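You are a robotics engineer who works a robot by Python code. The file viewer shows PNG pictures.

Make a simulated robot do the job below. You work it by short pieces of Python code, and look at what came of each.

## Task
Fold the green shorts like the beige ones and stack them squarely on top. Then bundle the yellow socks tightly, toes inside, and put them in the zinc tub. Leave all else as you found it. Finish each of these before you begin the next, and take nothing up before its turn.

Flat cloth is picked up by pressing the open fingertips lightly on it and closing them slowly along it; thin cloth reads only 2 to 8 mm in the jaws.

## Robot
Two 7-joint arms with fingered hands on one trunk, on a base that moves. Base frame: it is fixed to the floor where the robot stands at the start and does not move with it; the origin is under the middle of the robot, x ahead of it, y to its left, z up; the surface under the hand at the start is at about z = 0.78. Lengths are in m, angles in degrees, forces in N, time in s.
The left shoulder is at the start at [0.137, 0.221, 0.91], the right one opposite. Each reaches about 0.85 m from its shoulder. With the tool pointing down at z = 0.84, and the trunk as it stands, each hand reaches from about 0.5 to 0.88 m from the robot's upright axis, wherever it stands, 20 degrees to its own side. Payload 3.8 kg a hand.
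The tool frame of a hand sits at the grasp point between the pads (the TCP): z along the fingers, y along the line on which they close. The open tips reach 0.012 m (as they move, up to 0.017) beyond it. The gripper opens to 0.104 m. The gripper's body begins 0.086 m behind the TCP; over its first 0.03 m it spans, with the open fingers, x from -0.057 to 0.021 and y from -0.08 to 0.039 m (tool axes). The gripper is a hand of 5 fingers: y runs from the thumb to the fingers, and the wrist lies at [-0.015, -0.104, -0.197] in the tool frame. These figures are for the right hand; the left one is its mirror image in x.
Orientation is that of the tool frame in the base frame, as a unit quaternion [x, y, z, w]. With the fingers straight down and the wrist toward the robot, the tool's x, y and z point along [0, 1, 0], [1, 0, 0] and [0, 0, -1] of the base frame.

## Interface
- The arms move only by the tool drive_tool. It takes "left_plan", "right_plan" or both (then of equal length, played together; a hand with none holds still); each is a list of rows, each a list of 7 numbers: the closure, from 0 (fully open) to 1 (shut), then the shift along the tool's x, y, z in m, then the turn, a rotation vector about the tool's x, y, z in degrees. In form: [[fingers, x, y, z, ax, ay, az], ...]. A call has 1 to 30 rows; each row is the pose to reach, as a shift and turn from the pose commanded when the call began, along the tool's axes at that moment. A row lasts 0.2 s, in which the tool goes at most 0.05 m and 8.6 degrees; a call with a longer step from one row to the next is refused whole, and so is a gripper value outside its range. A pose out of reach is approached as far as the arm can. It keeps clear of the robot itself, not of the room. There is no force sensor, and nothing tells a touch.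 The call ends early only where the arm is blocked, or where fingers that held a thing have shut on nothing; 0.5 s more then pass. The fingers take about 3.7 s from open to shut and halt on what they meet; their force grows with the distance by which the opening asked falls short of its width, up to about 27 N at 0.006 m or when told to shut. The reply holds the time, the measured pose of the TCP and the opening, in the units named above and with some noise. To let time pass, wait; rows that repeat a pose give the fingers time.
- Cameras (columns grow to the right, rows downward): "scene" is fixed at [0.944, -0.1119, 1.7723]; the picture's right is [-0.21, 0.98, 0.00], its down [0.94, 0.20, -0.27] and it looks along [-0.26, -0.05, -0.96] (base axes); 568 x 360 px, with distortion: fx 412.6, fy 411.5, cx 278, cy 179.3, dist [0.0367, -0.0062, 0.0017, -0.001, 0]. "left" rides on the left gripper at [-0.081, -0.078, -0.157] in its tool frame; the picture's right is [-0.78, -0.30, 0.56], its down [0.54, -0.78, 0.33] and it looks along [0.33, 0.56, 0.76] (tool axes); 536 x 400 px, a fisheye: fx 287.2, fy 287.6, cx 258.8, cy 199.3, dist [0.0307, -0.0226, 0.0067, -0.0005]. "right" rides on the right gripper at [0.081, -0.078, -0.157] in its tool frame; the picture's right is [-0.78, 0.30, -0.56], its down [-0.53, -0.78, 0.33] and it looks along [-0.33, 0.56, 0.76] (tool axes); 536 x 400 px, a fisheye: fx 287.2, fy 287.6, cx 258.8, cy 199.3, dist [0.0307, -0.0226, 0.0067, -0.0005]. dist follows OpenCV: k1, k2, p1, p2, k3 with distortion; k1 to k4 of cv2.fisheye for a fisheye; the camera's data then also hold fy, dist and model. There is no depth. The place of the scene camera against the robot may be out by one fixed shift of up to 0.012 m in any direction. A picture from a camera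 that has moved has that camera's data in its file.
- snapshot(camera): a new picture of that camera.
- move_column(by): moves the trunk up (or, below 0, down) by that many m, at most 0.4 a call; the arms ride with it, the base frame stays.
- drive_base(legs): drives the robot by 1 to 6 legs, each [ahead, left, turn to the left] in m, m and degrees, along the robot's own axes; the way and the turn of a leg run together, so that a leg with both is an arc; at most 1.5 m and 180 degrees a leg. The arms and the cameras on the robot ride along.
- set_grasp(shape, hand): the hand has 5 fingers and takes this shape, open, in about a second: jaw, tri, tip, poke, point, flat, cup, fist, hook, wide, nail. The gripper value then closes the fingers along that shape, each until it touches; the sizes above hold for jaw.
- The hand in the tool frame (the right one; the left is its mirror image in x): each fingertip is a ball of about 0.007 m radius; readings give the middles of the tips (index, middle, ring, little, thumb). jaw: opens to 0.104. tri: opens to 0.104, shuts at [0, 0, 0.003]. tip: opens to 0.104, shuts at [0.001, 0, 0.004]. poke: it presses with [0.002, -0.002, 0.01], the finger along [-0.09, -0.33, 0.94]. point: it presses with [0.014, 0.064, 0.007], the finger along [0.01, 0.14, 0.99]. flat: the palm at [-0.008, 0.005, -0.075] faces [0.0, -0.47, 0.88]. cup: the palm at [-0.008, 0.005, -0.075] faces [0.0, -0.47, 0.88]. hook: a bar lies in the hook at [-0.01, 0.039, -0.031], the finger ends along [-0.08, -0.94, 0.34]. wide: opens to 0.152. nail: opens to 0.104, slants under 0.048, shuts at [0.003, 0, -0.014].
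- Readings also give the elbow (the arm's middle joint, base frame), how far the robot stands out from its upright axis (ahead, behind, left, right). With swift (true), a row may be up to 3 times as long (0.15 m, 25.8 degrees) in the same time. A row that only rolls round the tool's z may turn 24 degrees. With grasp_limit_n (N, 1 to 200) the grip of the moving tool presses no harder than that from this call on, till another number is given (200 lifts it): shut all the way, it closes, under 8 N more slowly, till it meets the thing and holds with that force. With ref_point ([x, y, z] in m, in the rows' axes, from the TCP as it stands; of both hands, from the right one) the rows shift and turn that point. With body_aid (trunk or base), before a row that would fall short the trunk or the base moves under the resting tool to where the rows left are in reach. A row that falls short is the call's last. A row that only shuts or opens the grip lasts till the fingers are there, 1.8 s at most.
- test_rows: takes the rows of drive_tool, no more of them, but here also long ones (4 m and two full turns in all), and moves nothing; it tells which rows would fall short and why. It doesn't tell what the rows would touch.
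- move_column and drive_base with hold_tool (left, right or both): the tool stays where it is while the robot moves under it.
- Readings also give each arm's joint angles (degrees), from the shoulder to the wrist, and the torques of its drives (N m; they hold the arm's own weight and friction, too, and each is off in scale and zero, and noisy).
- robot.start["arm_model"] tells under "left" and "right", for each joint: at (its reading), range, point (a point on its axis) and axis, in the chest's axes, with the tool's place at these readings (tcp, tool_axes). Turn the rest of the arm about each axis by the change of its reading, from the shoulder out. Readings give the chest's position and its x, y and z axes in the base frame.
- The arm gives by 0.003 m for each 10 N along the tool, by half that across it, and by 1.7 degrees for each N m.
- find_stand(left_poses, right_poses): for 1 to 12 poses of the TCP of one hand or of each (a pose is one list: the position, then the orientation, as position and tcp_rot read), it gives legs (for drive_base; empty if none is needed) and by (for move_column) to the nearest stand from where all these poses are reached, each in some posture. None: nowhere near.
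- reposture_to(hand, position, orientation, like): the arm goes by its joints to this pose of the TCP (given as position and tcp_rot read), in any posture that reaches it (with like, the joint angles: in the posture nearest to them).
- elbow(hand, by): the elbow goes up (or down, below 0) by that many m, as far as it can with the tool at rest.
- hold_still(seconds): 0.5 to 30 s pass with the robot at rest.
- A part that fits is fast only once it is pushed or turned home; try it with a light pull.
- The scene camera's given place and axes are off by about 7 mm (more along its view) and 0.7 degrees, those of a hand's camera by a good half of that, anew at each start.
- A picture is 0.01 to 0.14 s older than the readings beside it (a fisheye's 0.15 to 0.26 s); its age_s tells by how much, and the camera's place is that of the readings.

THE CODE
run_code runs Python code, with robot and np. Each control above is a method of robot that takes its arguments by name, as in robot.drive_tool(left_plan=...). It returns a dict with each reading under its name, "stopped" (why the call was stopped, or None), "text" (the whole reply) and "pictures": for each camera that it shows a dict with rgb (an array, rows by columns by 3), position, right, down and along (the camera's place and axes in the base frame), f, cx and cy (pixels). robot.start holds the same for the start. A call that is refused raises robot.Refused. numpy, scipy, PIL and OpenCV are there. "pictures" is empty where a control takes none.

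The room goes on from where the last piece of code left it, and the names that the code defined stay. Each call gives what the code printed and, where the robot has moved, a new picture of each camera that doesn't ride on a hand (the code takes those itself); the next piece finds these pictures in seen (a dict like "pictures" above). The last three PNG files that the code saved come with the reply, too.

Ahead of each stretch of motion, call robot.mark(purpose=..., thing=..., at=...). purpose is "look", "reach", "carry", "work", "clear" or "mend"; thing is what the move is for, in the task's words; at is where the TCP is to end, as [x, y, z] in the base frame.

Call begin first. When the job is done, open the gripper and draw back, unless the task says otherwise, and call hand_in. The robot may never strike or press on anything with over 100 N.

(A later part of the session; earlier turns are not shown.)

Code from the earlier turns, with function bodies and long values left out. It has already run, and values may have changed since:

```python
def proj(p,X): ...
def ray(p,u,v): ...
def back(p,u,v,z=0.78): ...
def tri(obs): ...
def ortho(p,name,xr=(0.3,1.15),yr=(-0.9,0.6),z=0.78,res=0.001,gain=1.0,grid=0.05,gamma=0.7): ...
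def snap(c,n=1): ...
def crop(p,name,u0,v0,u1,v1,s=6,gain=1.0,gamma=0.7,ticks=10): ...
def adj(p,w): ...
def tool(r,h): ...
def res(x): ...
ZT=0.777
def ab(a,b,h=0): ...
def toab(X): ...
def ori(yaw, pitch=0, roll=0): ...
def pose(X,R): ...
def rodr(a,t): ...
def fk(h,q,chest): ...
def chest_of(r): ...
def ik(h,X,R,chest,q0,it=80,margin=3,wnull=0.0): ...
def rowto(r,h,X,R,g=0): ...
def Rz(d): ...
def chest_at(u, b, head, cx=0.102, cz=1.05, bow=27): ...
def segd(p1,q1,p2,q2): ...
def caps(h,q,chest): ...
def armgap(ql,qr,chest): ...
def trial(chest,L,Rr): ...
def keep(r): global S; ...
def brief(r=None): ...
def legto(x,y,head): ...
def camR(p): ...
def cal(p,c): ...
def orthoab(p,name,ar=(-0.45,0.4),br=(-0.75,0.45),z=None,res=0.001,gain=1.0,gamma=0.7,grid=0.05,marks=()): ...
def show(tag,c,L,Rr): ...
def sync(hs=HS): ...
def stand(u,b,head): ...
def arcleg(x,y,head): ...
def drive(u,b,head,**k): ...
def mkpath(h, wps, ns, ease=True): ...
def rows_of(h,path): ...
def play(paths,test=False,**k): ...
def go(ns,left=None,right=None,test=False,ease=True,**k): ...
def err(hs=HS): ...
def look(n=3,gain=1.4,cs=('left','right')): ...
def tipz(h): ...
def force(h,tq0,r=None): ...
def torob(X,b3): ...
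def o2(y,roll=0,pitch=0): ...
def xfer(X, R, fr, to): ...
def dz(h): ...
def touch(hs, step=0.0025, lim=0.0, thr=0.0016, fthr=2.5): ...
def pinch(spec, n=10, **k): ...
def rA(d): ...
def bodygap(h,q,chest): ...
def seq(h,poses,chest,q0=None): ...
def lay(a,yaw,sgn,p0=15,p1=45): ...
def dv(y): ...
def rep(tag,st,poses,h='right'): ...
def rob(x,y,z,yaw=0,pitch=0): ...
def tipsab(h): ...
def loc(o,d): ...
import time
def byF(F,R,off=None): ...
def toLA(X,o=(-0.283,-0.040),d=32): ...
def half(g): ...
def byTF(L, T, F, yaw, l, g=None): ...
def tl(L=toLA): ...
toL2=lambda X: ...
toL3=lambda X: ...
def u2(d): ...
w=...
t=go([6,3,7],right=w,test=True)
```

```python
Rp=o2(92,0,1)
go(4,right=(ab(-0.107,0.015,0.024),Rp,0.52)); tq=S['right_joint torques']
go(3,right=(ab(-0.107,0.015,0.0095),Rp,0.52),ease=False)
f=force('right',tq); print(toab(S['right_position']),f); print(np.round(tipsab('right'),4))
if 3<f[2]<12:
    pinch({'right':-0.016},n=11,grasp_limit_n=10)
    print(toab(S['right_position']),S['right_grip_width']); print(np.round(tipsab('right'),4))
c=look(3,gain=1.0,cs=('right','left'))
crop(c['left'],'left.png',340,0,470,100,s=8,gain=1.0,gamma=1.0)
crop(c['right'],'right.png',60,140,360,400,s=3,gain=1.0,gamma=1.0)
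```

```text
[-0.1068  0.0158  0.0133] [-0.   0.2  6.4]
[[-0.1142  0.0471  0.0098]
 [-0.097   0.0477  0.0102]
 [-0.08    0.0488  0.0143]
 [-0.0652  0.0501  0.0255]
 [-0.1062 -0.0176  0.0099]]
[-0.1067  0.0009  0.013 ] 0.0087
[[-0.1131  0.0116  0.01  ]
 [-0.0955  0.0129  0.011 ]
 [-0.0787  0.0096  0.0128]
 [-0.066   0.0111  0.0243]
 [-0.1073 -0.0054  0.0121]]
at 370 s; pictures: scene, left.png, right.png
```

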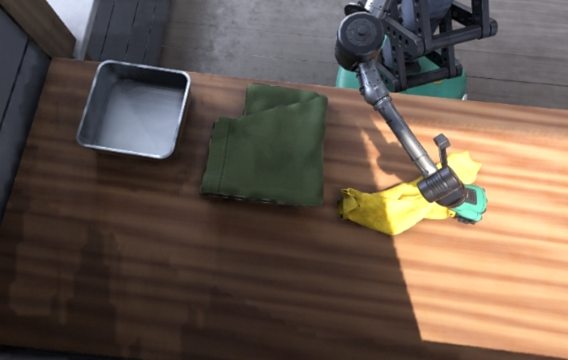

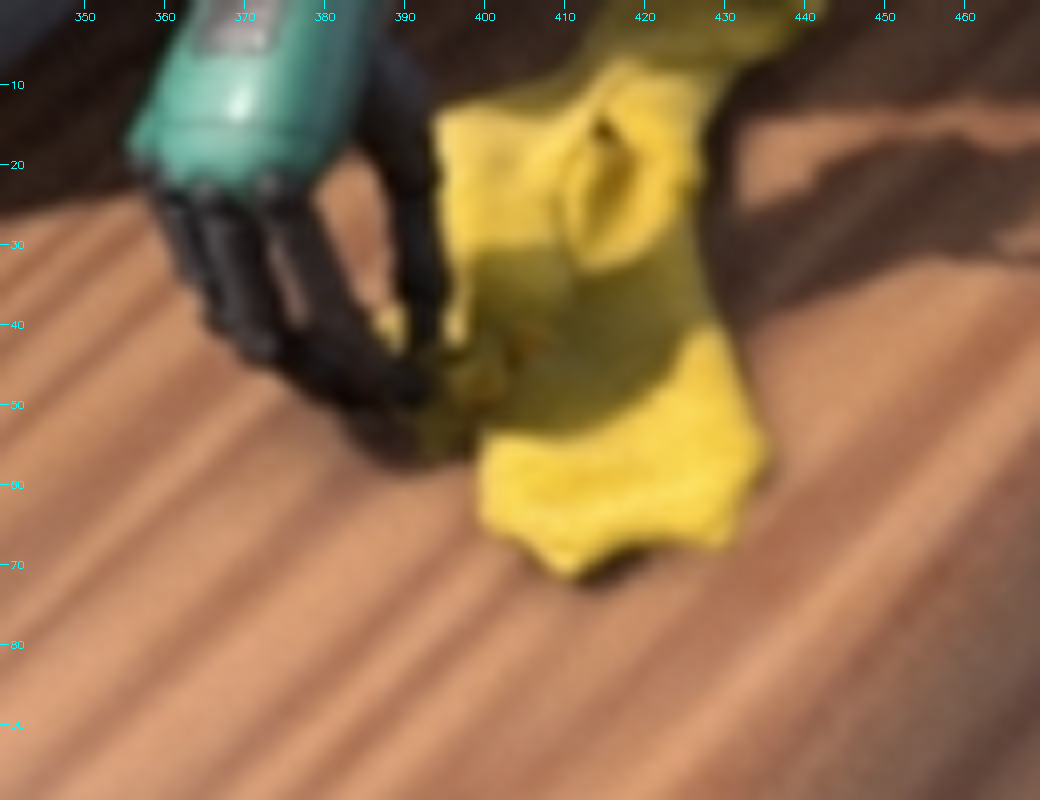

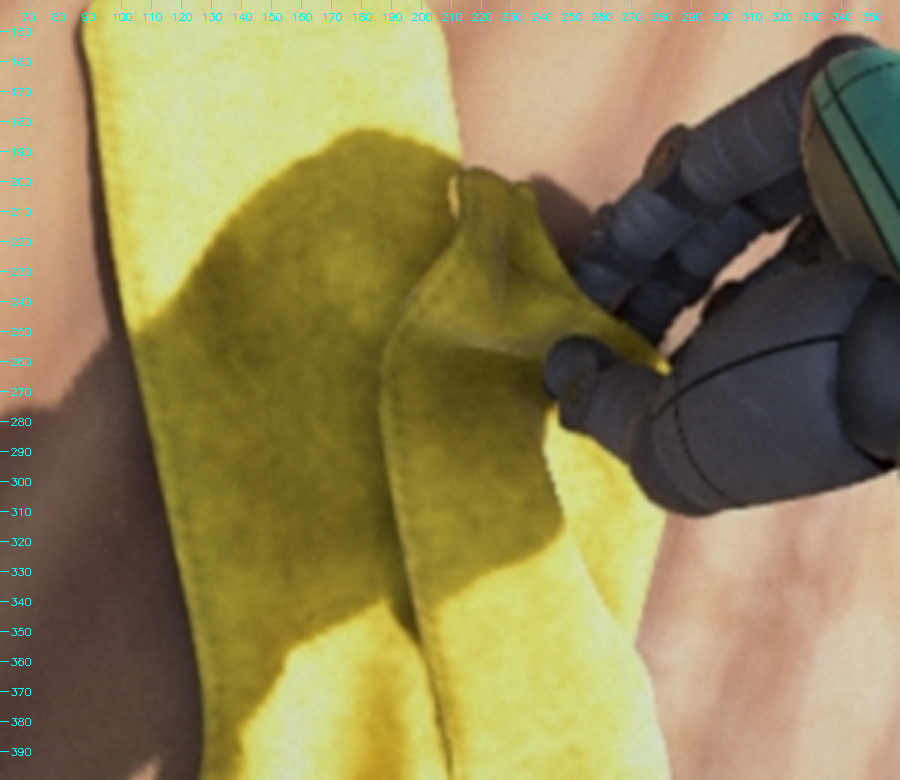

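```python
oB,dB=(-0.220,0.048),133   # frame: s grows toward the tip, so the foot is at negative s
LB2=loc(oB,dB); toB=lambda X: toLA(X,oB,dB)
w=[(ab(-0.118,0.0,0.05),o2(102,0,0),1.0),(LB2(-0.074,-0.004,0.052),o2(124,0,0),1.0),(LB2(-0.074,-0.003,0.025),o2(133,0,0),1.0)]
t=go([4,4,3],right=w,test=True)
if 'every row' in t:
    robot.mark(purpose='carry',thing='yellow socks',at=w[-1][0].tolist())
    go([4,4,3],right=w); brief()
    c=look(3,gain=1.0,cs=('scene','right','left'))
    orthoab(c['scene'],'scene.png',ar=(-0.30,0.03),br=(-0.32,0.14),z=ZT+0.008,res=0.0005,gain=0.9,gamma=1.1);
    crop(c['left'],'left.png',350,0,480,100,s=8,gain=1.0,gamma=1.0)
    crop(c['right'],'right.png',100,100,380,400,s=3,gain=1.0,gamma=1.0)
```

```text
right max step 0.0202 6.9
every row is in reach
right fingertips at the last pose, as now bent (base frame): [[0.559, 0.247, 0.798], [0.57, 0.26, 0.799], [0.583, 0.271, 0.802], [0.592, 0.282, 0.814], [0.575, 0.24, 0.801]]
left [0.2033, 0.6851, 1.0195] ab [-0.489   0.471   0.2425] w 0.0992 q [57.2, 108.4, -28.6, 118.5, 129.8, -52.2, -26.7] elb [-0.249, 0.6499, 1.1389]
right [0.571, 0.2444, 0.8023] ab [-0.1669 -0.004   0.0253] w 0.0065 q [91.5, 43.8, -79.4, 61.6, 118.2, -90.0, -94.2] elb [0.408, -0.0251, 1.019]
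base [-0.0501, 0.1834, 27.9] chest [-0.0153, 0.2048, 1.073] [0.8558, 0.4576, -0.2413] t 372.9 [0.68, 0.37, 0.57, 0.47]
at 373 s; pictures: scene, scene.png, left.png, right.png
```

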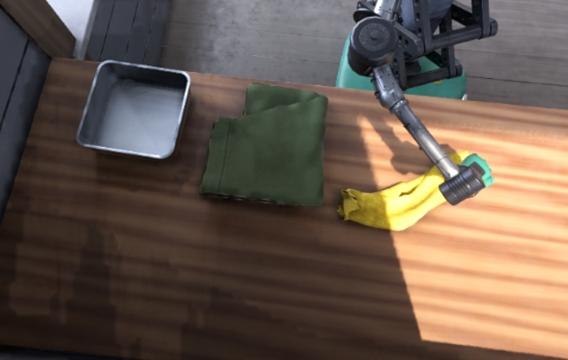

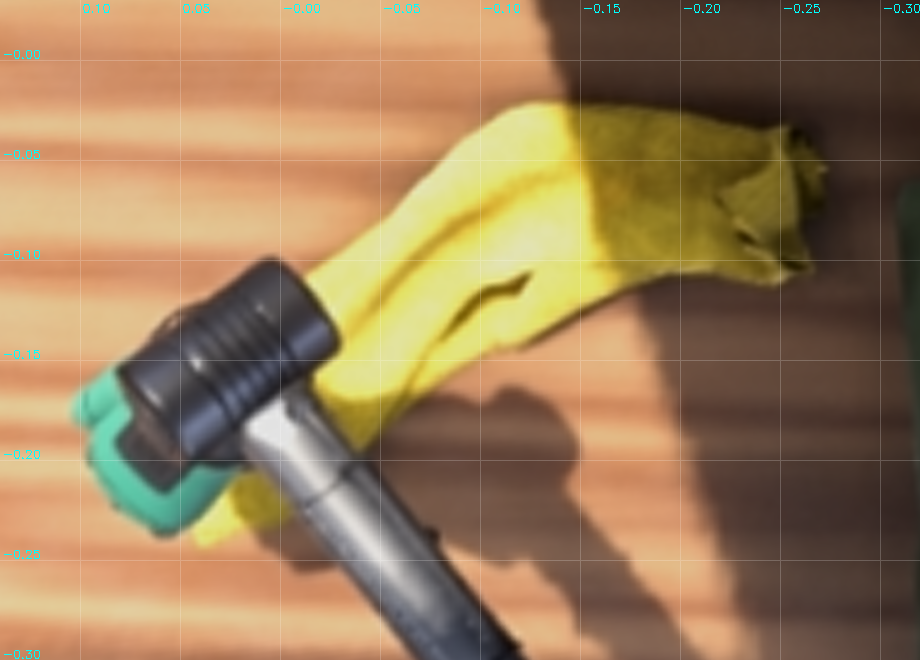

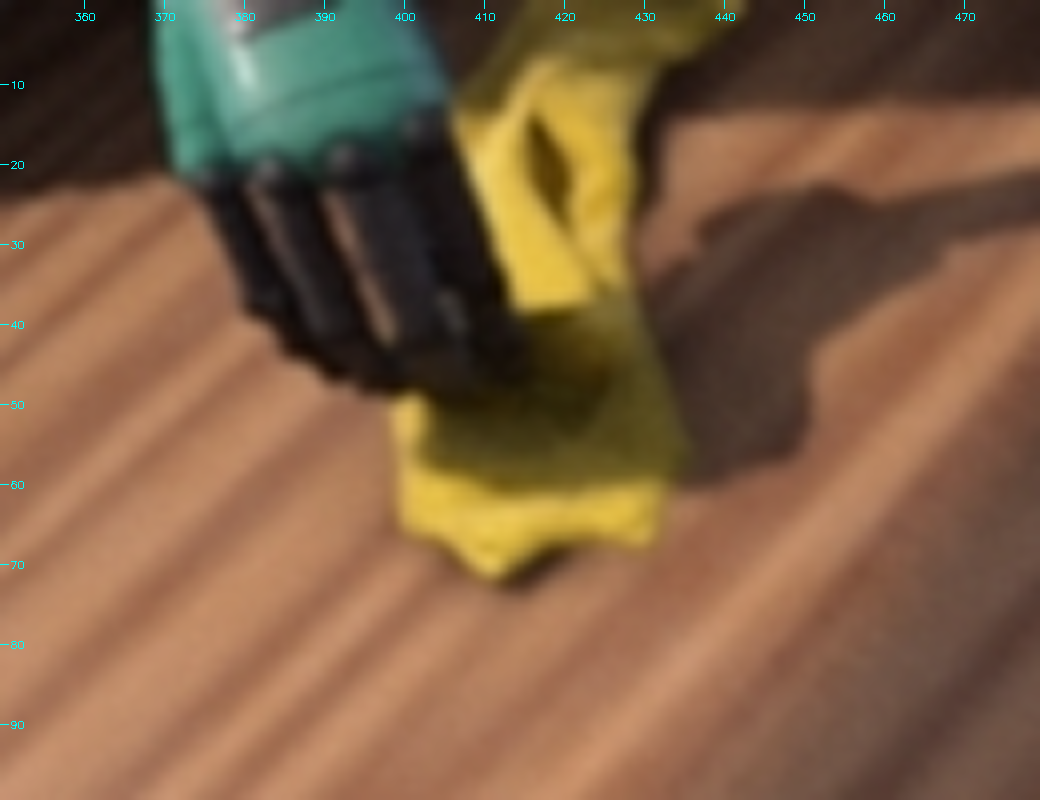

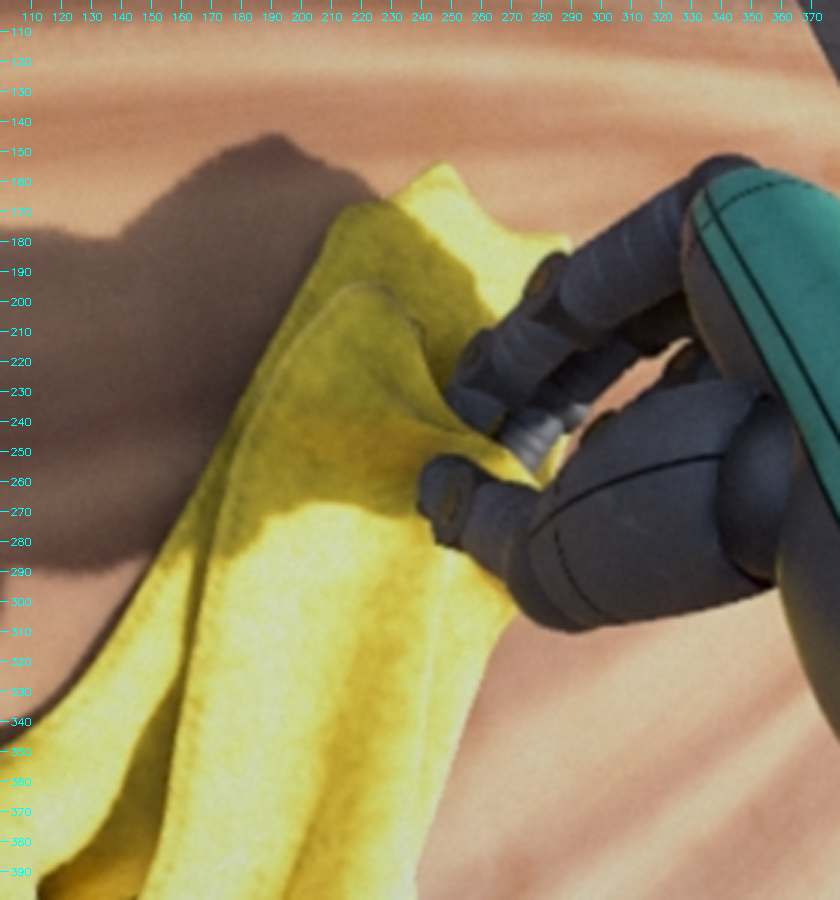

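```python
robot.mark(purpose='reach',thing='yellow socks',at=LB2(-0.074,0,0.013).tolist())
w=[byTF(LB2,(-0.086,0.022),(-0.055,0.024),133,0.002),byTF(LB2,(-0.088,0.024),(-0.005,0.025),133,0.005)]
go([5,9],right=w,ease=False); tq=S['right_joint torques']; print(S['right_grip_width'])
go(3,right=byTF(LB2,(-0.088,0.0075),(-0.005,0.0055),133,0.005),ease=False)
f=force('right',tq); print(toB(S['right_position']),f); tl(toB)
c=look(3,gain=1.0,cs=('right','left'))
crop(c['left'],'left.png',350,0,480,100,s=8,gain=1.0,gamma=1.0)
crop(c['right'],'right.png',100,100,380,400,s=3,gain=1.0,gamma=1.0)
```

```text
0.0663
[-0.0461  0.0041  0.0136] [-0.7 -0.5  5.8]
[[-0.0047  0.01    0.0094]
 [-0.0065 -0.0067  0.0098]
 [-0.0048 -0.0237  0.0117]
 [-0.005  -0.038   0.0247]
 [-0.0878  0.0042  0.012 ]]
at 378 s; pictures: scene, left.png, right.png
```

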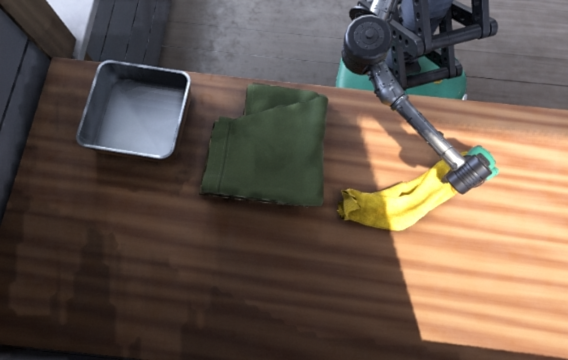

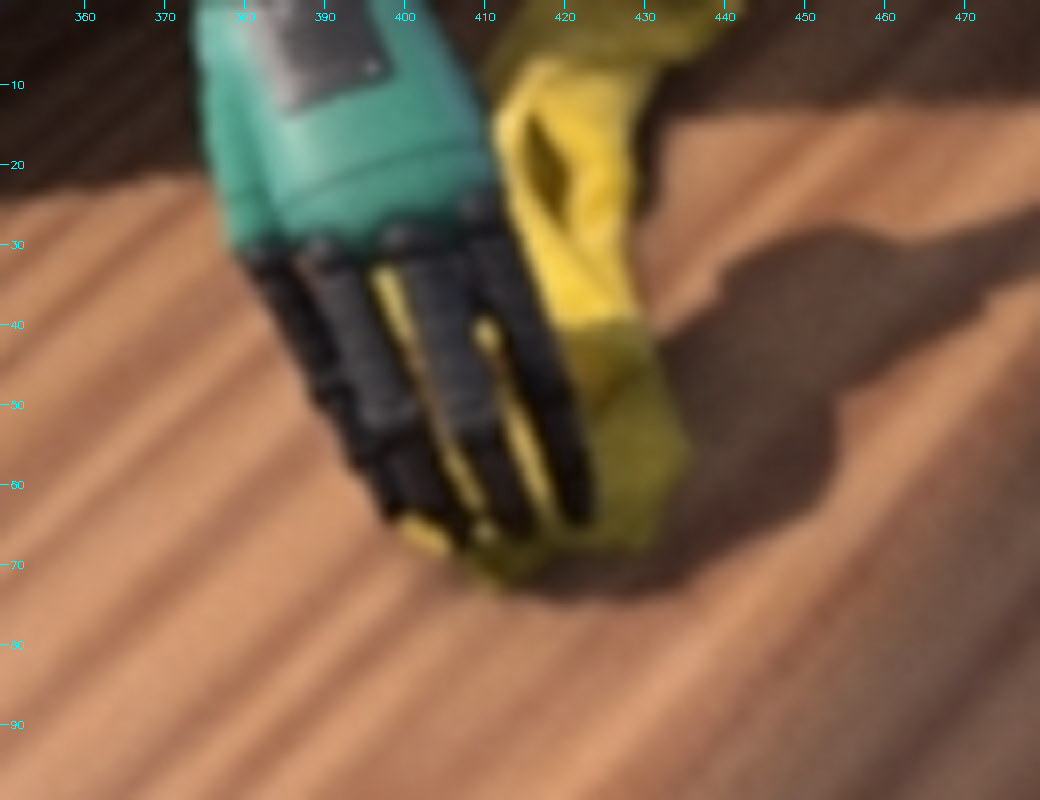

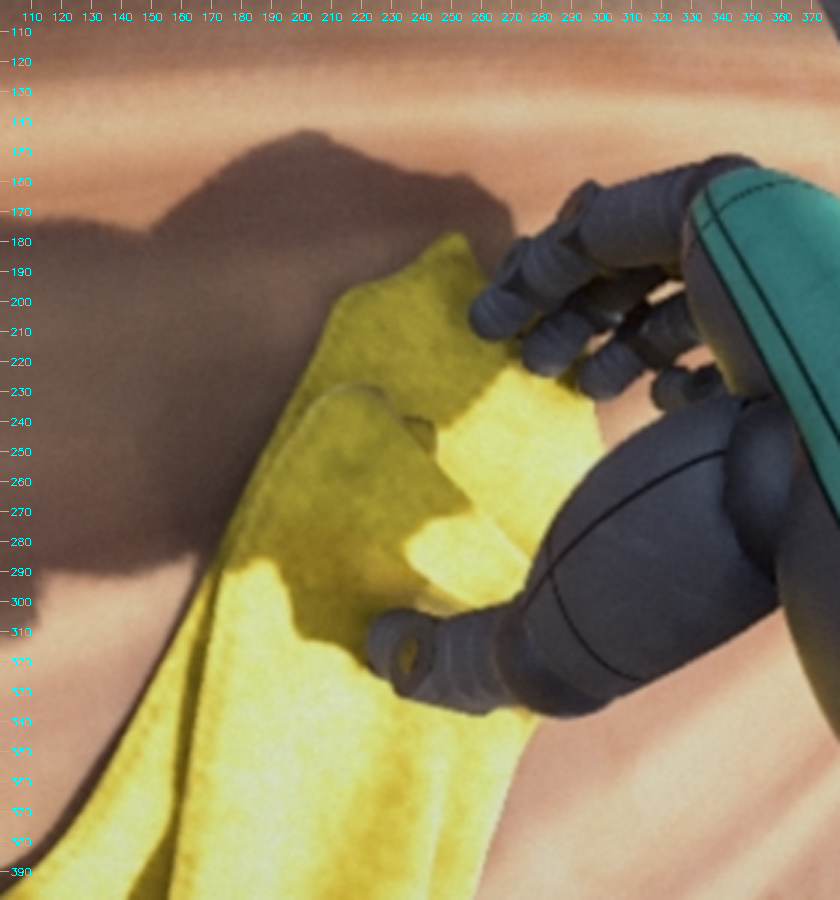

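```python
robot.mark(purpose='work',thing='yellow socks',at=LB2(-0.077,0.004,0.013).tolist())
pinch({'right':-0.030},n=14,grasp_limit_n=12)
print(toB(S['right_position']),S['right_grip_width']); tl(toB)
c=look(3,gain=1.0,cs=('right','left'))
crop(c['left'],'left.png',350,0,480,100,s=8,gain=1.0,gamma=1.0)
crop(c['right'],'right.png',100,100,380,400,s=3,gain=1.0,gamma=1.0)
```

```text
[-0.0757  0.0045  0.0148] 0.0
[[-0.0686  0.0101  0.0096]
 [-0.07   -0.0064  0.01  ]
 [-0.0746 -0.0233  0.0132]
 [-0.0734 -0.0376  0.0266]
 [-0.0898  0.0039  0.0106]]
at 382 s; pictures: scene, left.png, right.png
```

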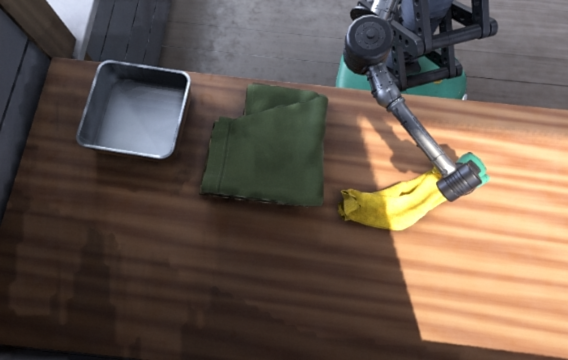

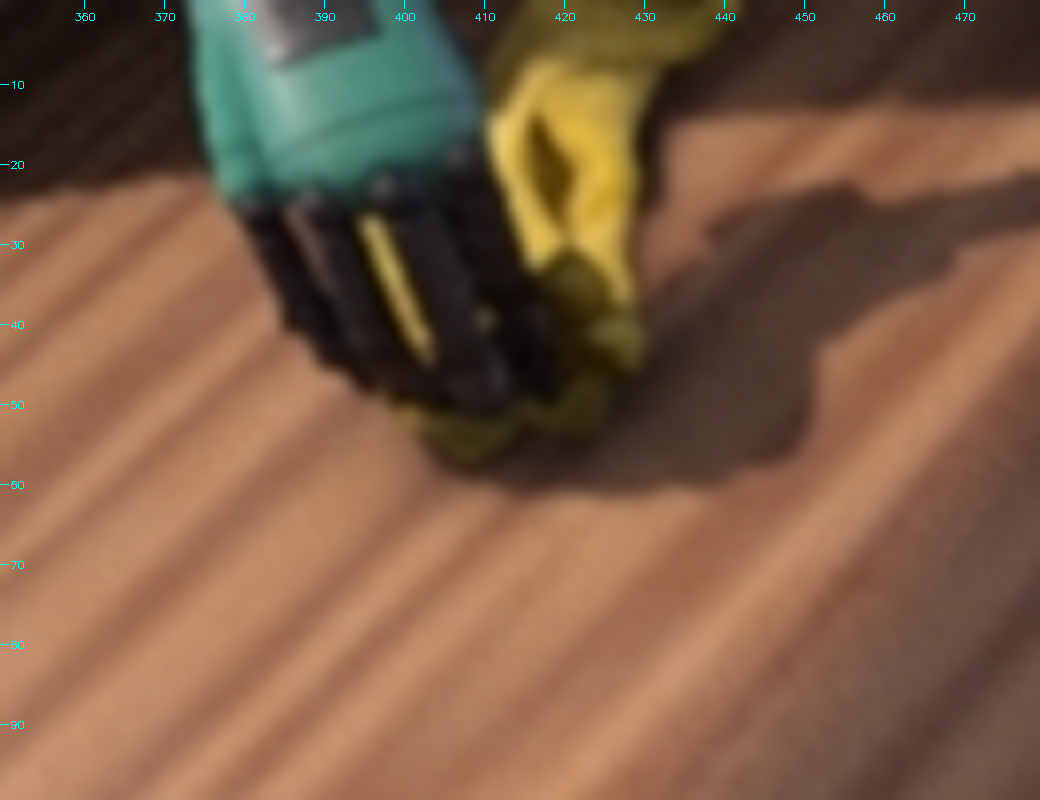

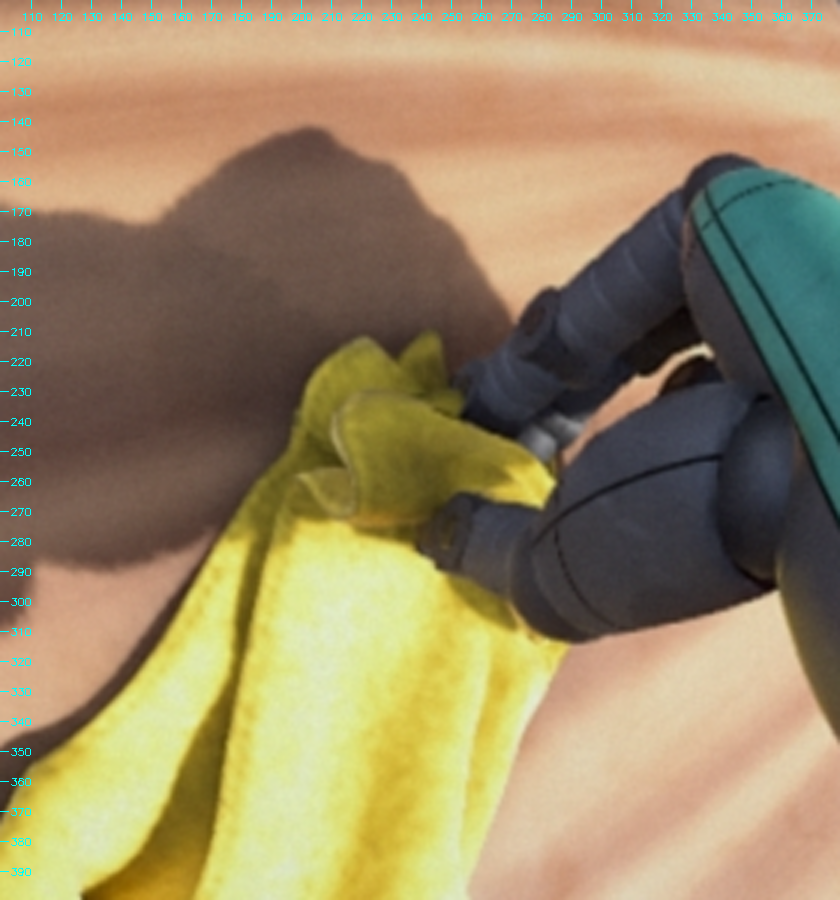

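```python
w=[(ab(-0.135,-0.07,0.13),o2(118,-5,2),1.0),(ab(-0.125,-0.09,0.27),o2(95,-5,8),1.0),(ab(-0.13,0.04,0.36),o2(62,0,14),1.0),(ab(-0.14,0.20,0.37),o2(36,0,16),1.0)]
ns=[5,6,6,6]
t=go(ns,right=w,test=True)
if 'every row' in t:
    go(ns,right=w); brief(); print(S['right_fingertips'])
    time.sleep(2.0)
    c=look(2,gain=1.0,cs=('scene','right','left'))
    crop(c['scene'],'scene.png',450,100,568,230,s=6,gain=0.95,gamma=1.0)
    crop(c['left'],'left.png',230,0,450,140,s=5,gain=1.1,gamma=0.9)
    crop(c['right'],'right.png',20,150,340,400,s=3,gain=1.1,gamma=1.0)
```

```text
right max step 0.0385 6.8
every row is in reach
right fingertips at the last pose, as now bent (base frame): [[0.58, 0.459, 1.143], [0.59, 0.447, 1.143], [0.597, 0.431, 1.146], [0.605, 0.419, 1.159], [0.569, 0.442, 1.139]]
left [0.2033, 0.685, 1.0195] ab [-0.489   0.4709  0.2425] w 0.0992 q [57.2, 108.4, -28.5, 118.5, 129.8, -52.2, -26.7] elb [-0.2491, 0.649, 1.138]
right [0.5781, 0.451, 1.1468] ab [-0.1393  0.2008  0.3698] w 0.0 q [130.1, 28.2, -86.6, 75.7, 77.0, -67.8, 38.7] elb [0.39, 0.043, 1.1841]
base [-0.0501, 0.1834, 27.9] chest [-0.0153, 0.2046, 1.0726] [0.8557, 0.4576, -0.2416] t 387.7 [0.72, 0.37, 0.57, 0.4]
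[[0.0049, 0.0052, 0.0046], [-0.0117, 0.0059, 0.0055], [-0.0278, 0.0011, 0.0016], [-0.0421, 0.0019, -0.0118], [-0.0032, -0.0127, 0.0028]]
at 391 s; pictures: scene, scene.png, left.png, right.png
```

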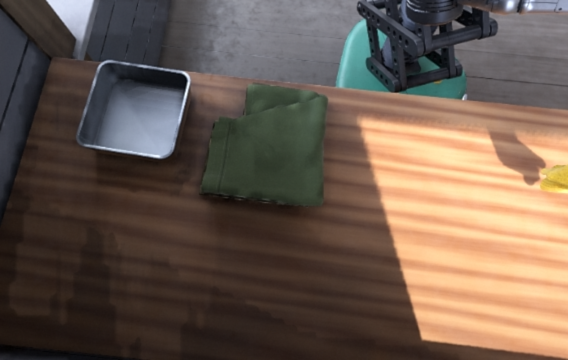

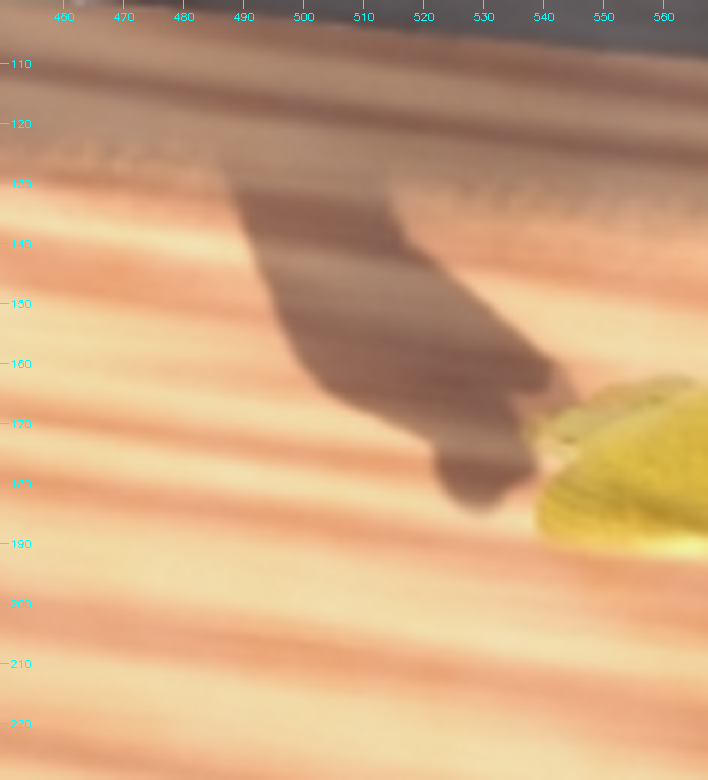

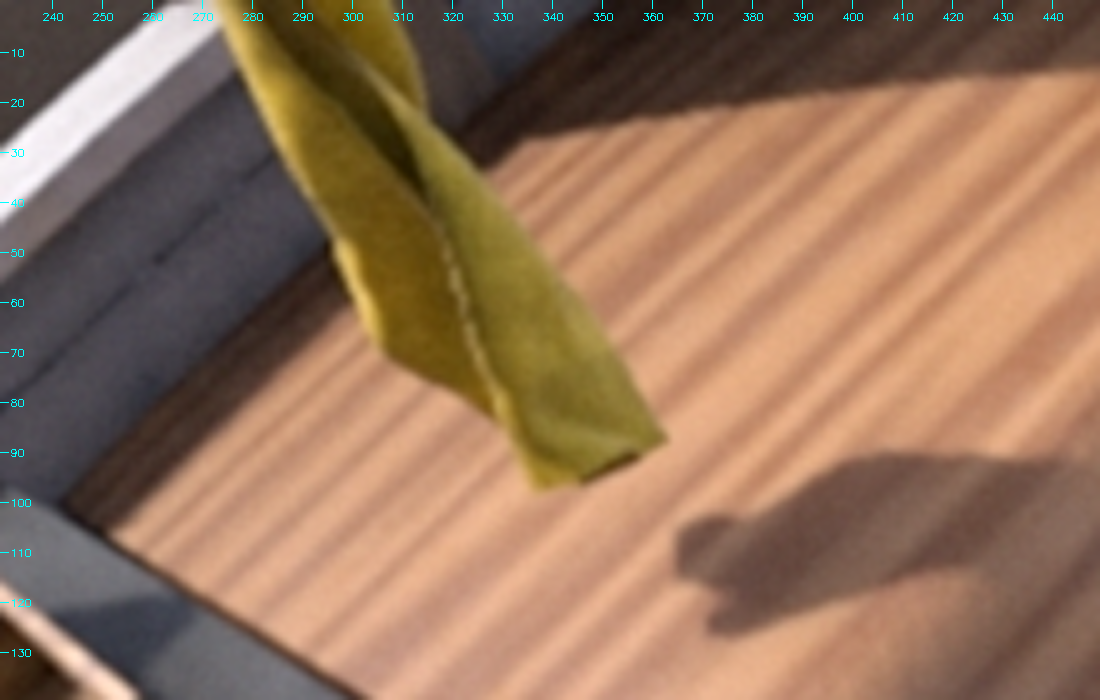

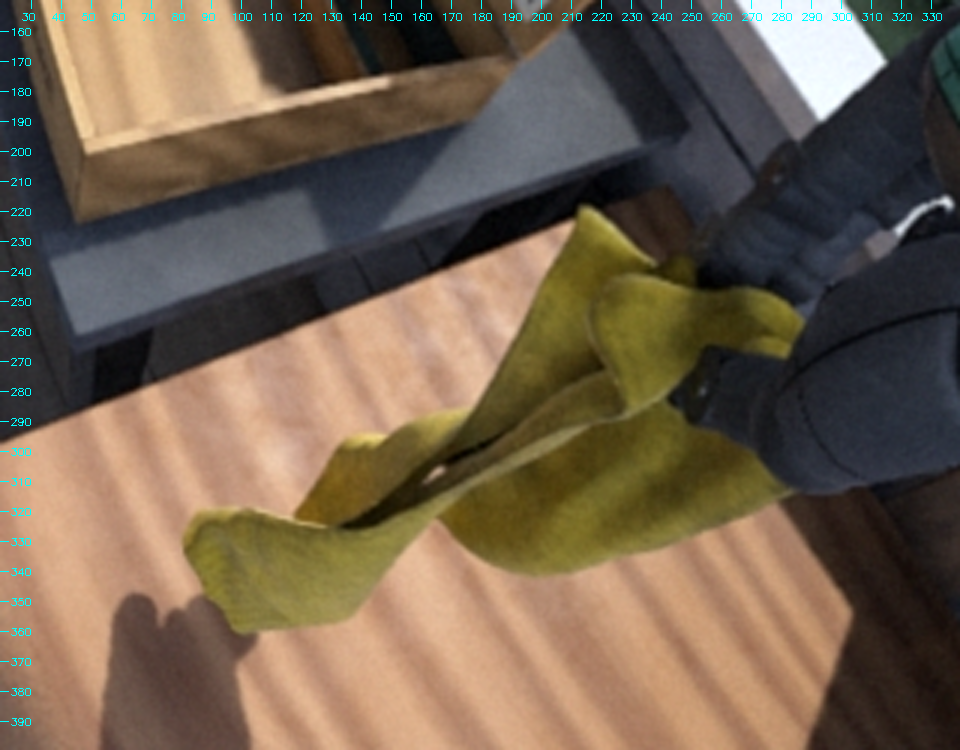

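```python
c=look(2,gain=1.0,cs=('scene','right','left'))
crop(c['left'],'left.png',260,0,400,130,s=7,gain=1.1,gamma=0.9)
crop(c['right'],'right.png',60,200,300,380,s=5,gain=1.1,gamma=1.0)
for l_ in [(337,97),(363,87),(306,70),(330,86)]:
    for r_ in [(82,330),(100,360),(137,296),(118,322),(135,355)]:
        X,e=tri([(c['left'],*l_),(c['right'],*r_)])
        if e[0]<0.008: print(l_,r_,toab(X),np.round(e,4),proj(c['scene'],X).round())
```

```text
(337, 97) (82, 330) [-0.2012  0.2388  0.077 ] [0.0038 0.0038] [569. 167.]
(337, 97) (118, 322) [-0.1393  0.2208  0.037 ] [0.0049 0.0049] [552. 196.]
(363, 87) (100, 360) [-0.1992  0.1854  0.0518] [0.0029 0.0029] [538. 168.]
(306, 70) (137, 296) [-0.1229  0.2361  0.1242] [0.0033 0.0033] [586. 195.]
(330, 86) (82, 330) [-0.2057  0.2382  0.1069] [0.0061 0.0061] [578. 161.]
(330, 86) (118, 322) [-0.1488  0.2215  0.0734] [0.0016 0.0016] [562. 188.]
at 391 s; pictures: scene.png, left.png, right.png
```

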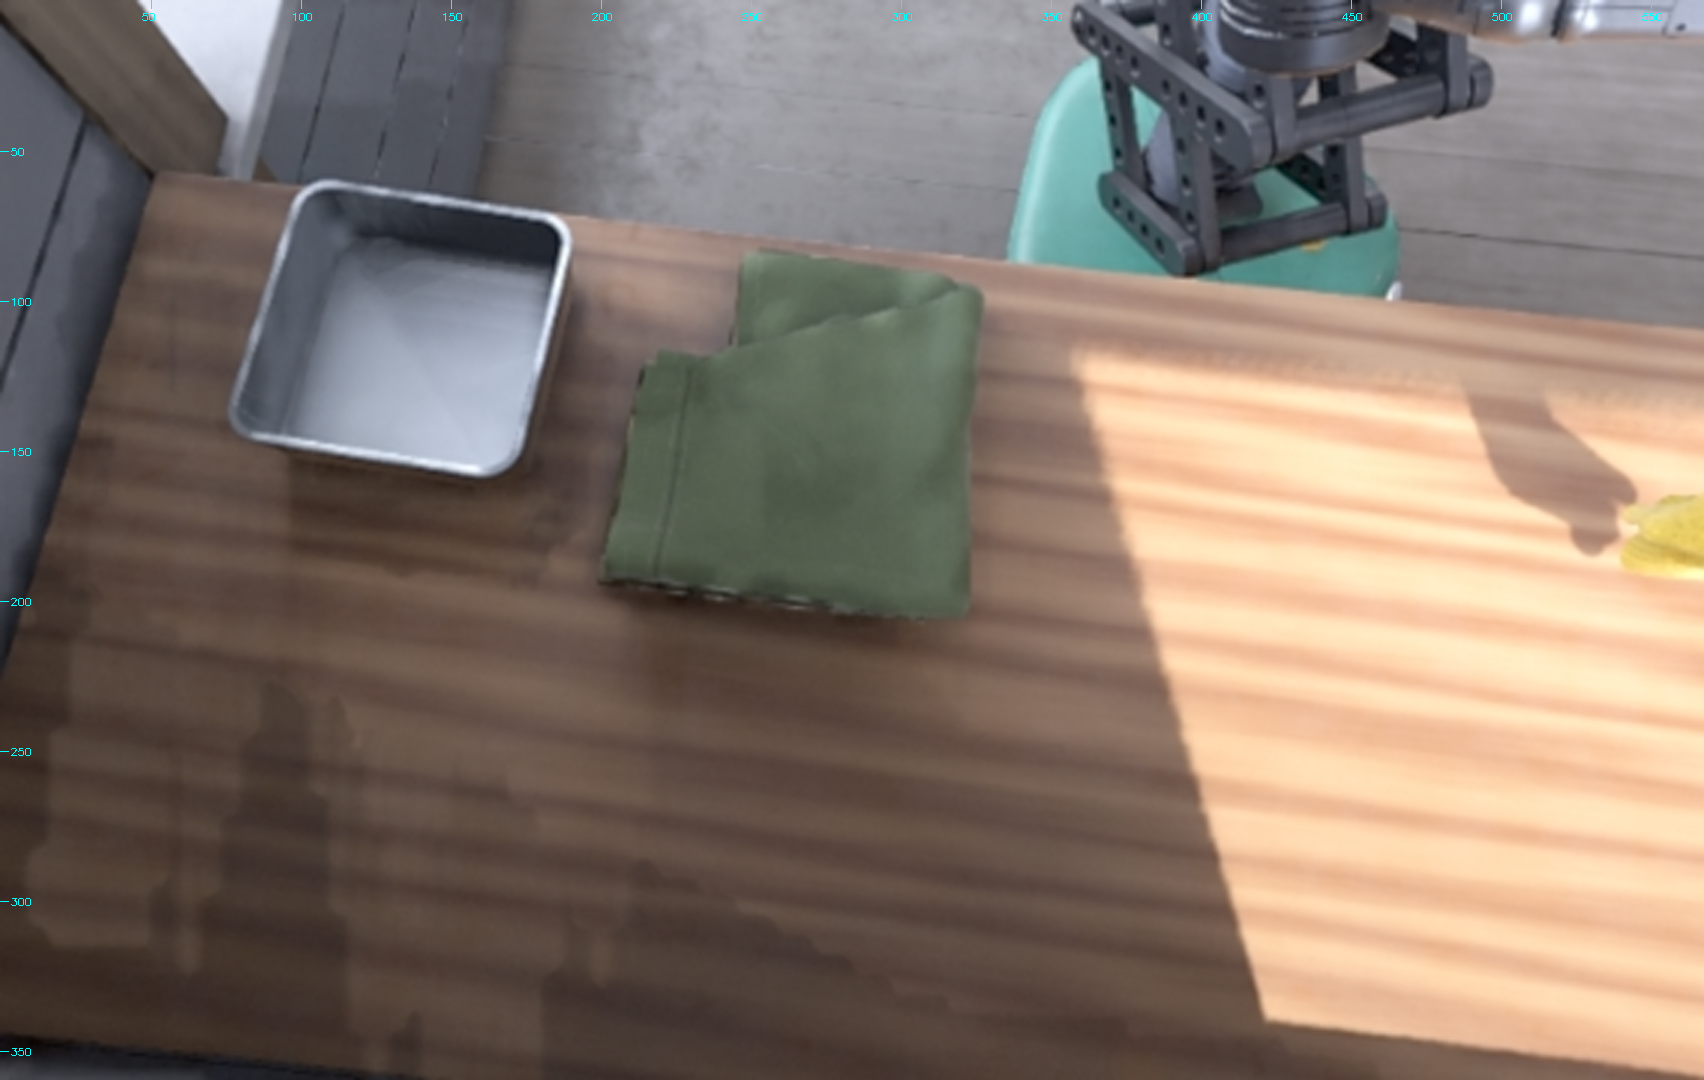

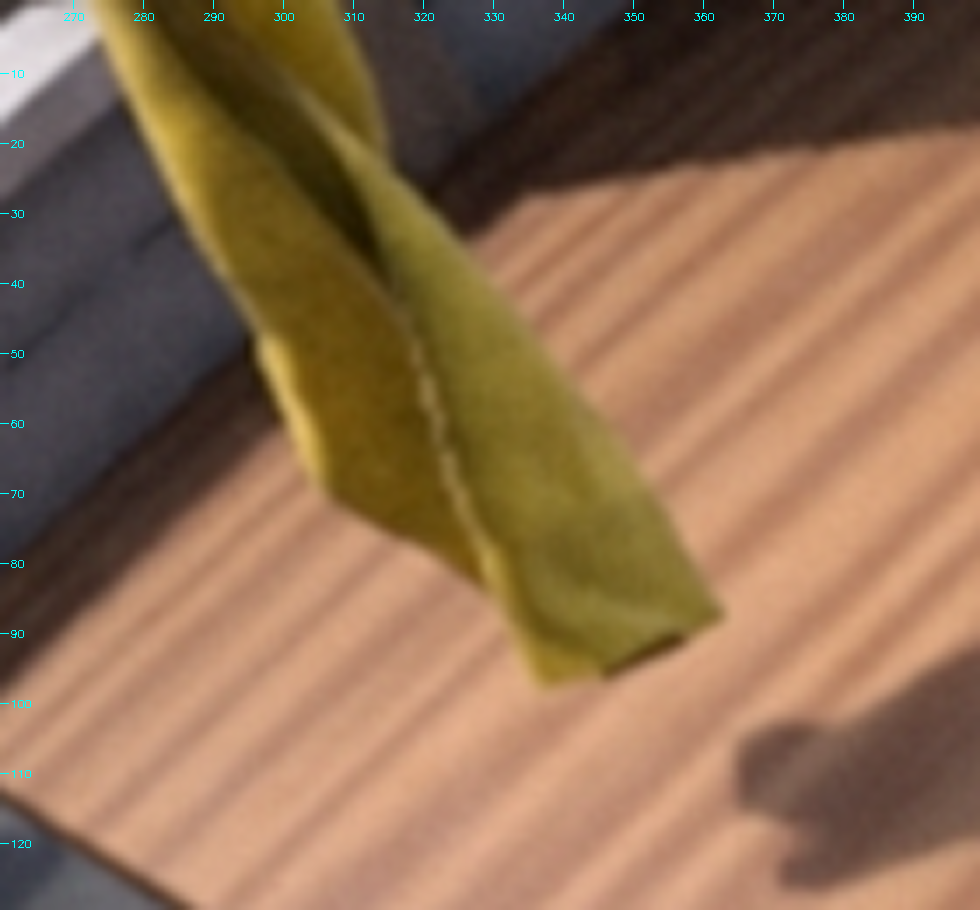

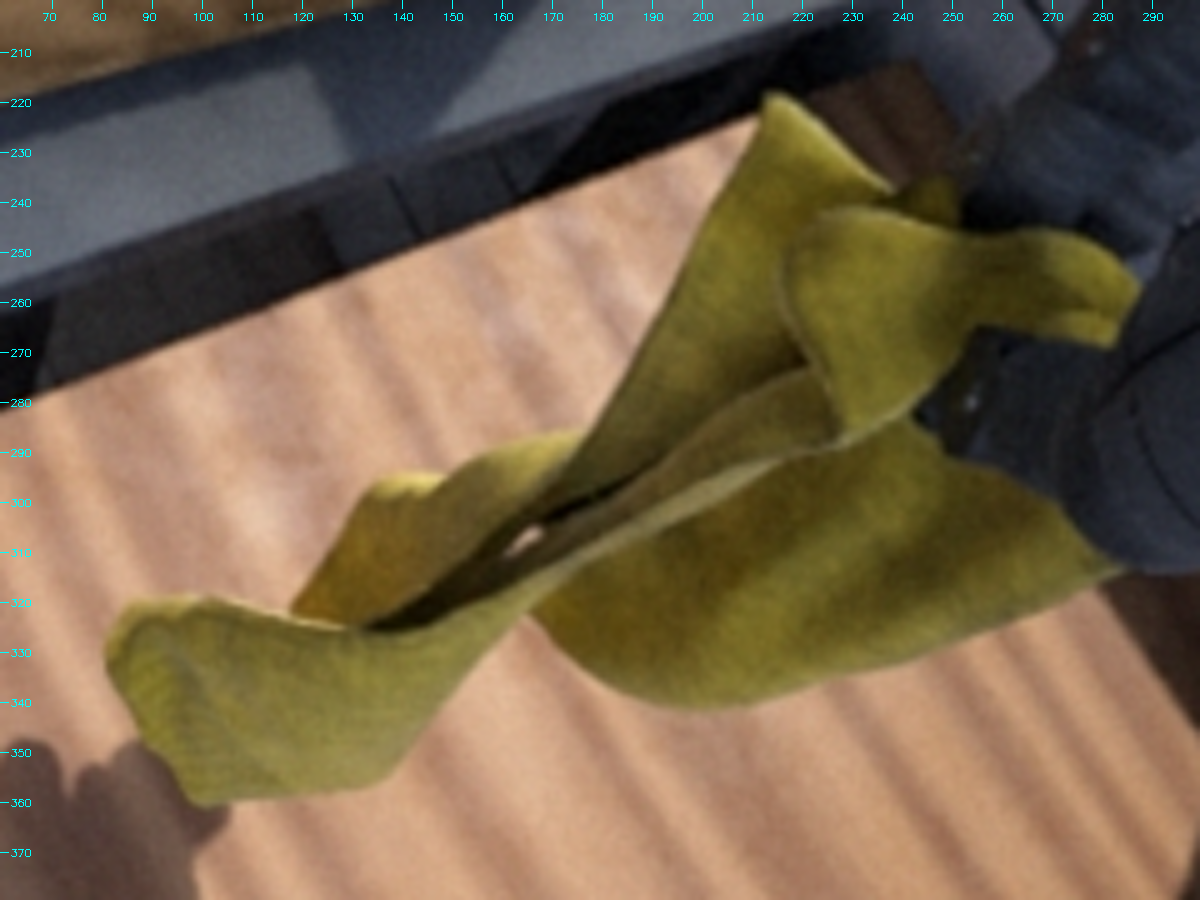

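```python
w=[(ab(-0.13,0.255,0.308),o2(30,0,14),1.0),(ab(-0.075,0.19,0.298),o2(38,0,14),1.0),(ab(-0.08,0.115,0.296),o2(84,-6,10),1.0),(ab(-0.12,0.06,0.265),o2(84,-4,8),1.0)]
ns=[5,5,7,4]
t=go(ns,right=w,test=True)
if 'every row' in t:
    go(ns,right=w); brief(); print(S['right_fingertips'])
    time.sleep(1.0)
    c=look(2,gain=1.0,cs=('scene','right','left'))
    crop(c['scene'],'scene.png',450,120,568,240,s=7,gain=0.95,gamma=1.1)
    crop(c['left'],'left.png',290,0,430,120,s=7,gain=1.0,gamma=1.0)
    crop(c['right'],'right.png',60,150,320,380,s=4,gain=1.0,gamma=1.0)
```

```text
right max step 0.0279 8.0
every row is in reach
right fingertips at the last pose, as now bent (base frame): [[0.607, 0.319, 1.037], [0.624, 0.32, 1.038], [0.64, 0.314, 1.043], [0.653, 0.313, 1.057], [0.616, 0.301, 1.037]]
left [0.2033, 0.685, 1.0195] ab [-0.489   0.4709  0.2425] w 0.0992 q [57.3, 108.4, -28.5, 118.5, 129.8, -52.3, -26.7] elb [-0.2492, 0.65, 1.1381]
right [0.6117, 0.3128, 1.0421] ab [-0.1196  0.06    0.2651] w 0.0 q [110.3, 47.1, -71.6, 71.9, 110.0, -74.2, -36.2] elb [0.4059, -0.0419, 1.096]
base [-0.0501, 0.1834, 27.9] chest [-0.0152, 0.2048, 1.0723] [0.8556, 0.4576, -0.2421] t 395.8 [0.7, 0.37, 0.57, 0.49]
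[[0.0049, 0.0052, 0.0046], [-0.012, 0.0053, 0.0054], [-0.0281, -0.0008, 0.0007], [-0.0421, 0.0019, -0.0118], [-0.0011, -0.013, 0.0028]]
at 400 s; pictures: scene, scene.png, left.png, right.png
```

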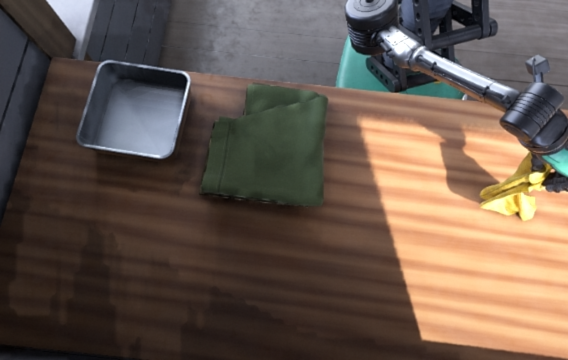

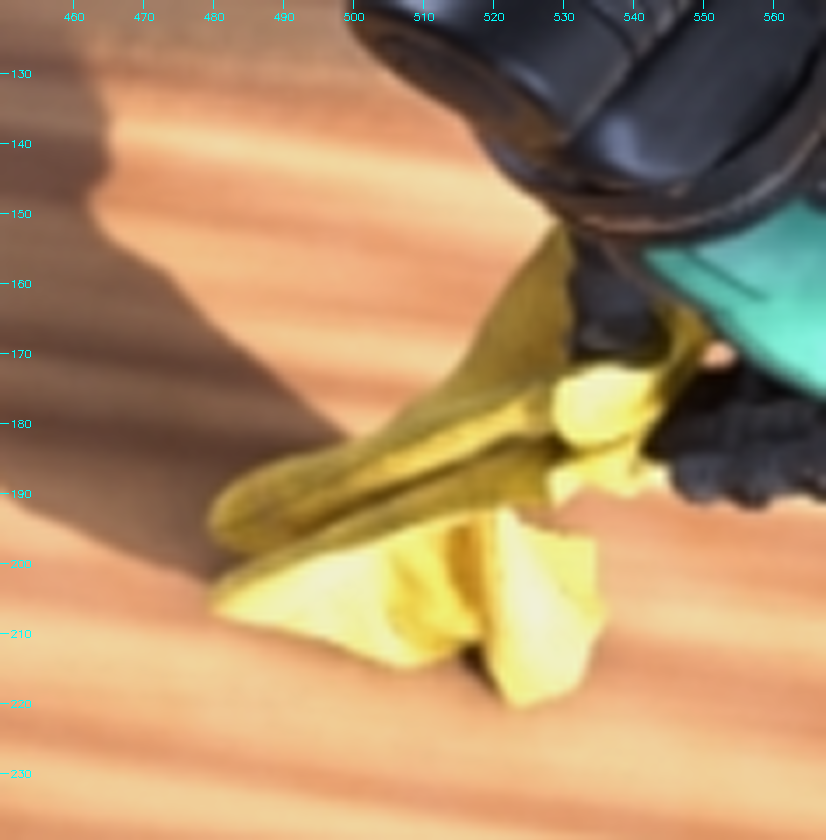

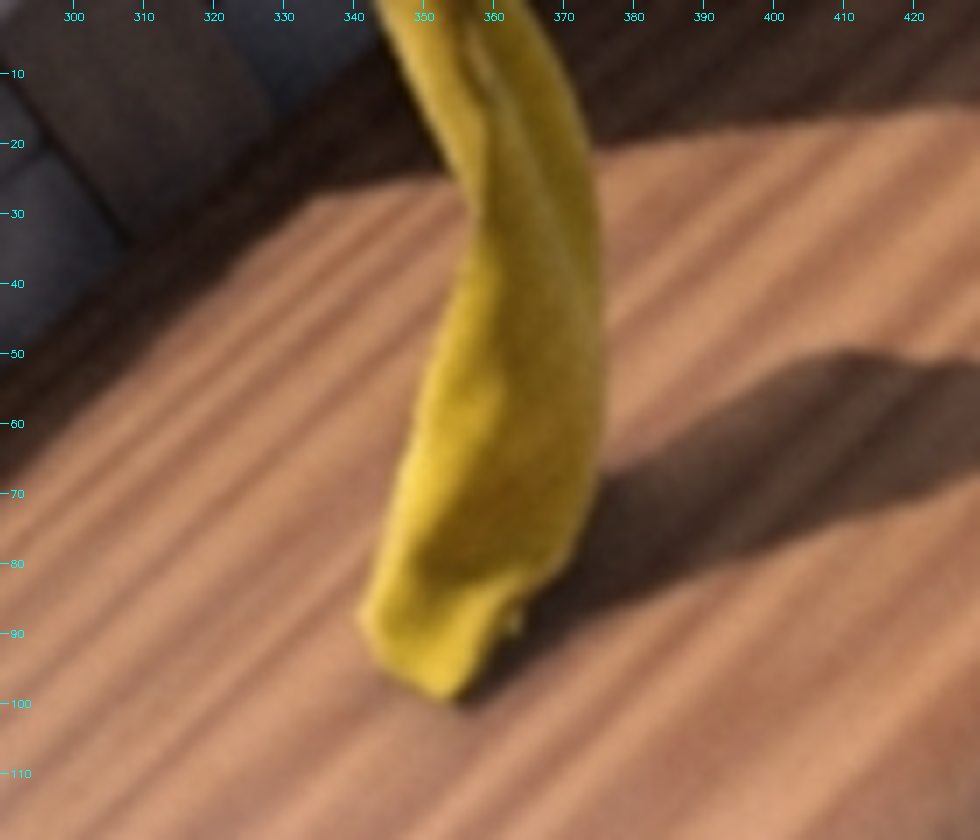

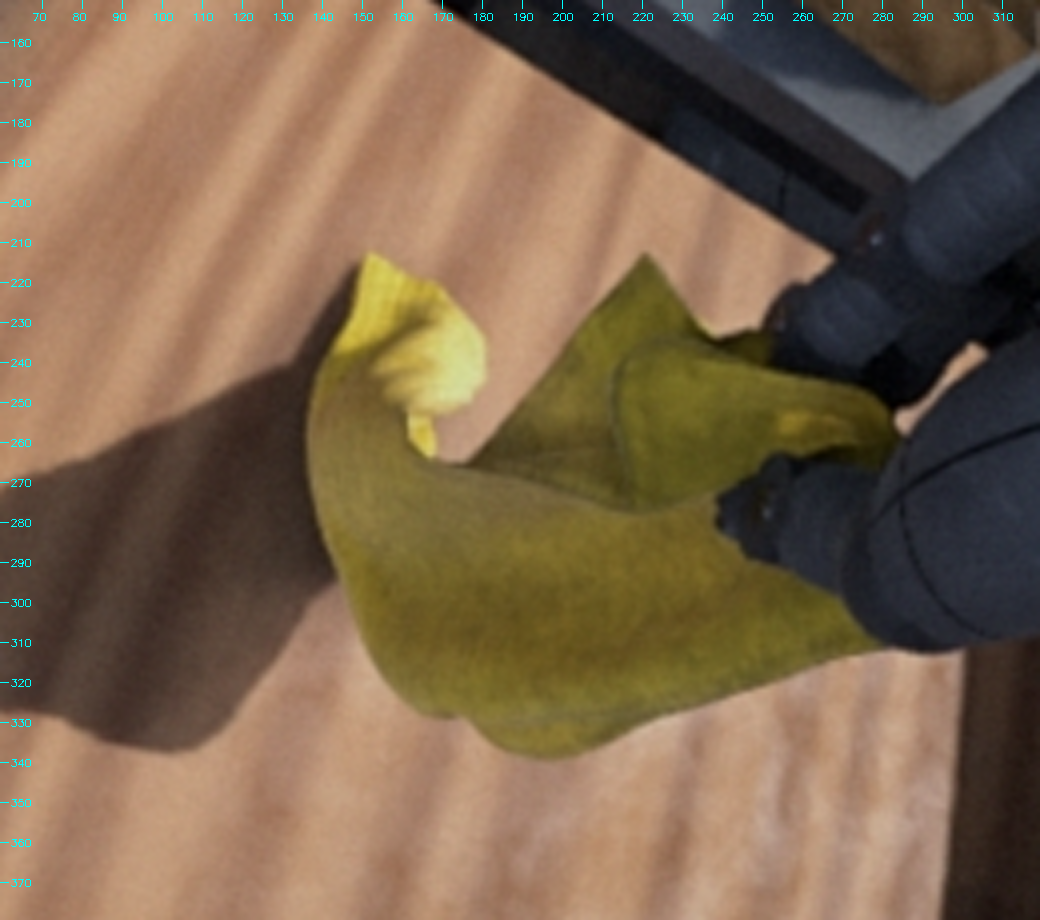

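```python
import inspect
brief()
```

```text
left [0.2033, 0.685, 1.0195] ab [-0.489   0.4709  0.2425] w 0.0992 q [57.3, 108.4, -28.5, 118.5, 129.8, -52.3, -26.7] elb [-0.2492, 0.65, 1.1381]
right [0.6117, 0.3128, 1.0421] ab [-0.1196  0.06    0.2651] w 0.0 q [110.3, 47.1, -71.6, 71.9, 110.0, -74.2, -36.2] elb [0.4059, -0.0419, 1.096]
base [-0.0501, 0.1834, 27.9] chest [-0.0152, 0.2048, 1.0723] [0.8556, 0.4576, -0.2421] t 395.8 [0.7, 0.37, 0.57, 0.49]
at 400 s; pictures: none, as the robot has not moved
```

```python
P=look(3,1.2,('left','right','scene'))
crop(P['left'],'left.png',300,0,500,150,s=6,gain=1.2)
crop(P['scene'],'scene.png',300,0,520,170,s=6,gain=0.9,gamma=1.2)
```

```text
at 400 s; pictures: right.png, left.png, scene.png
```

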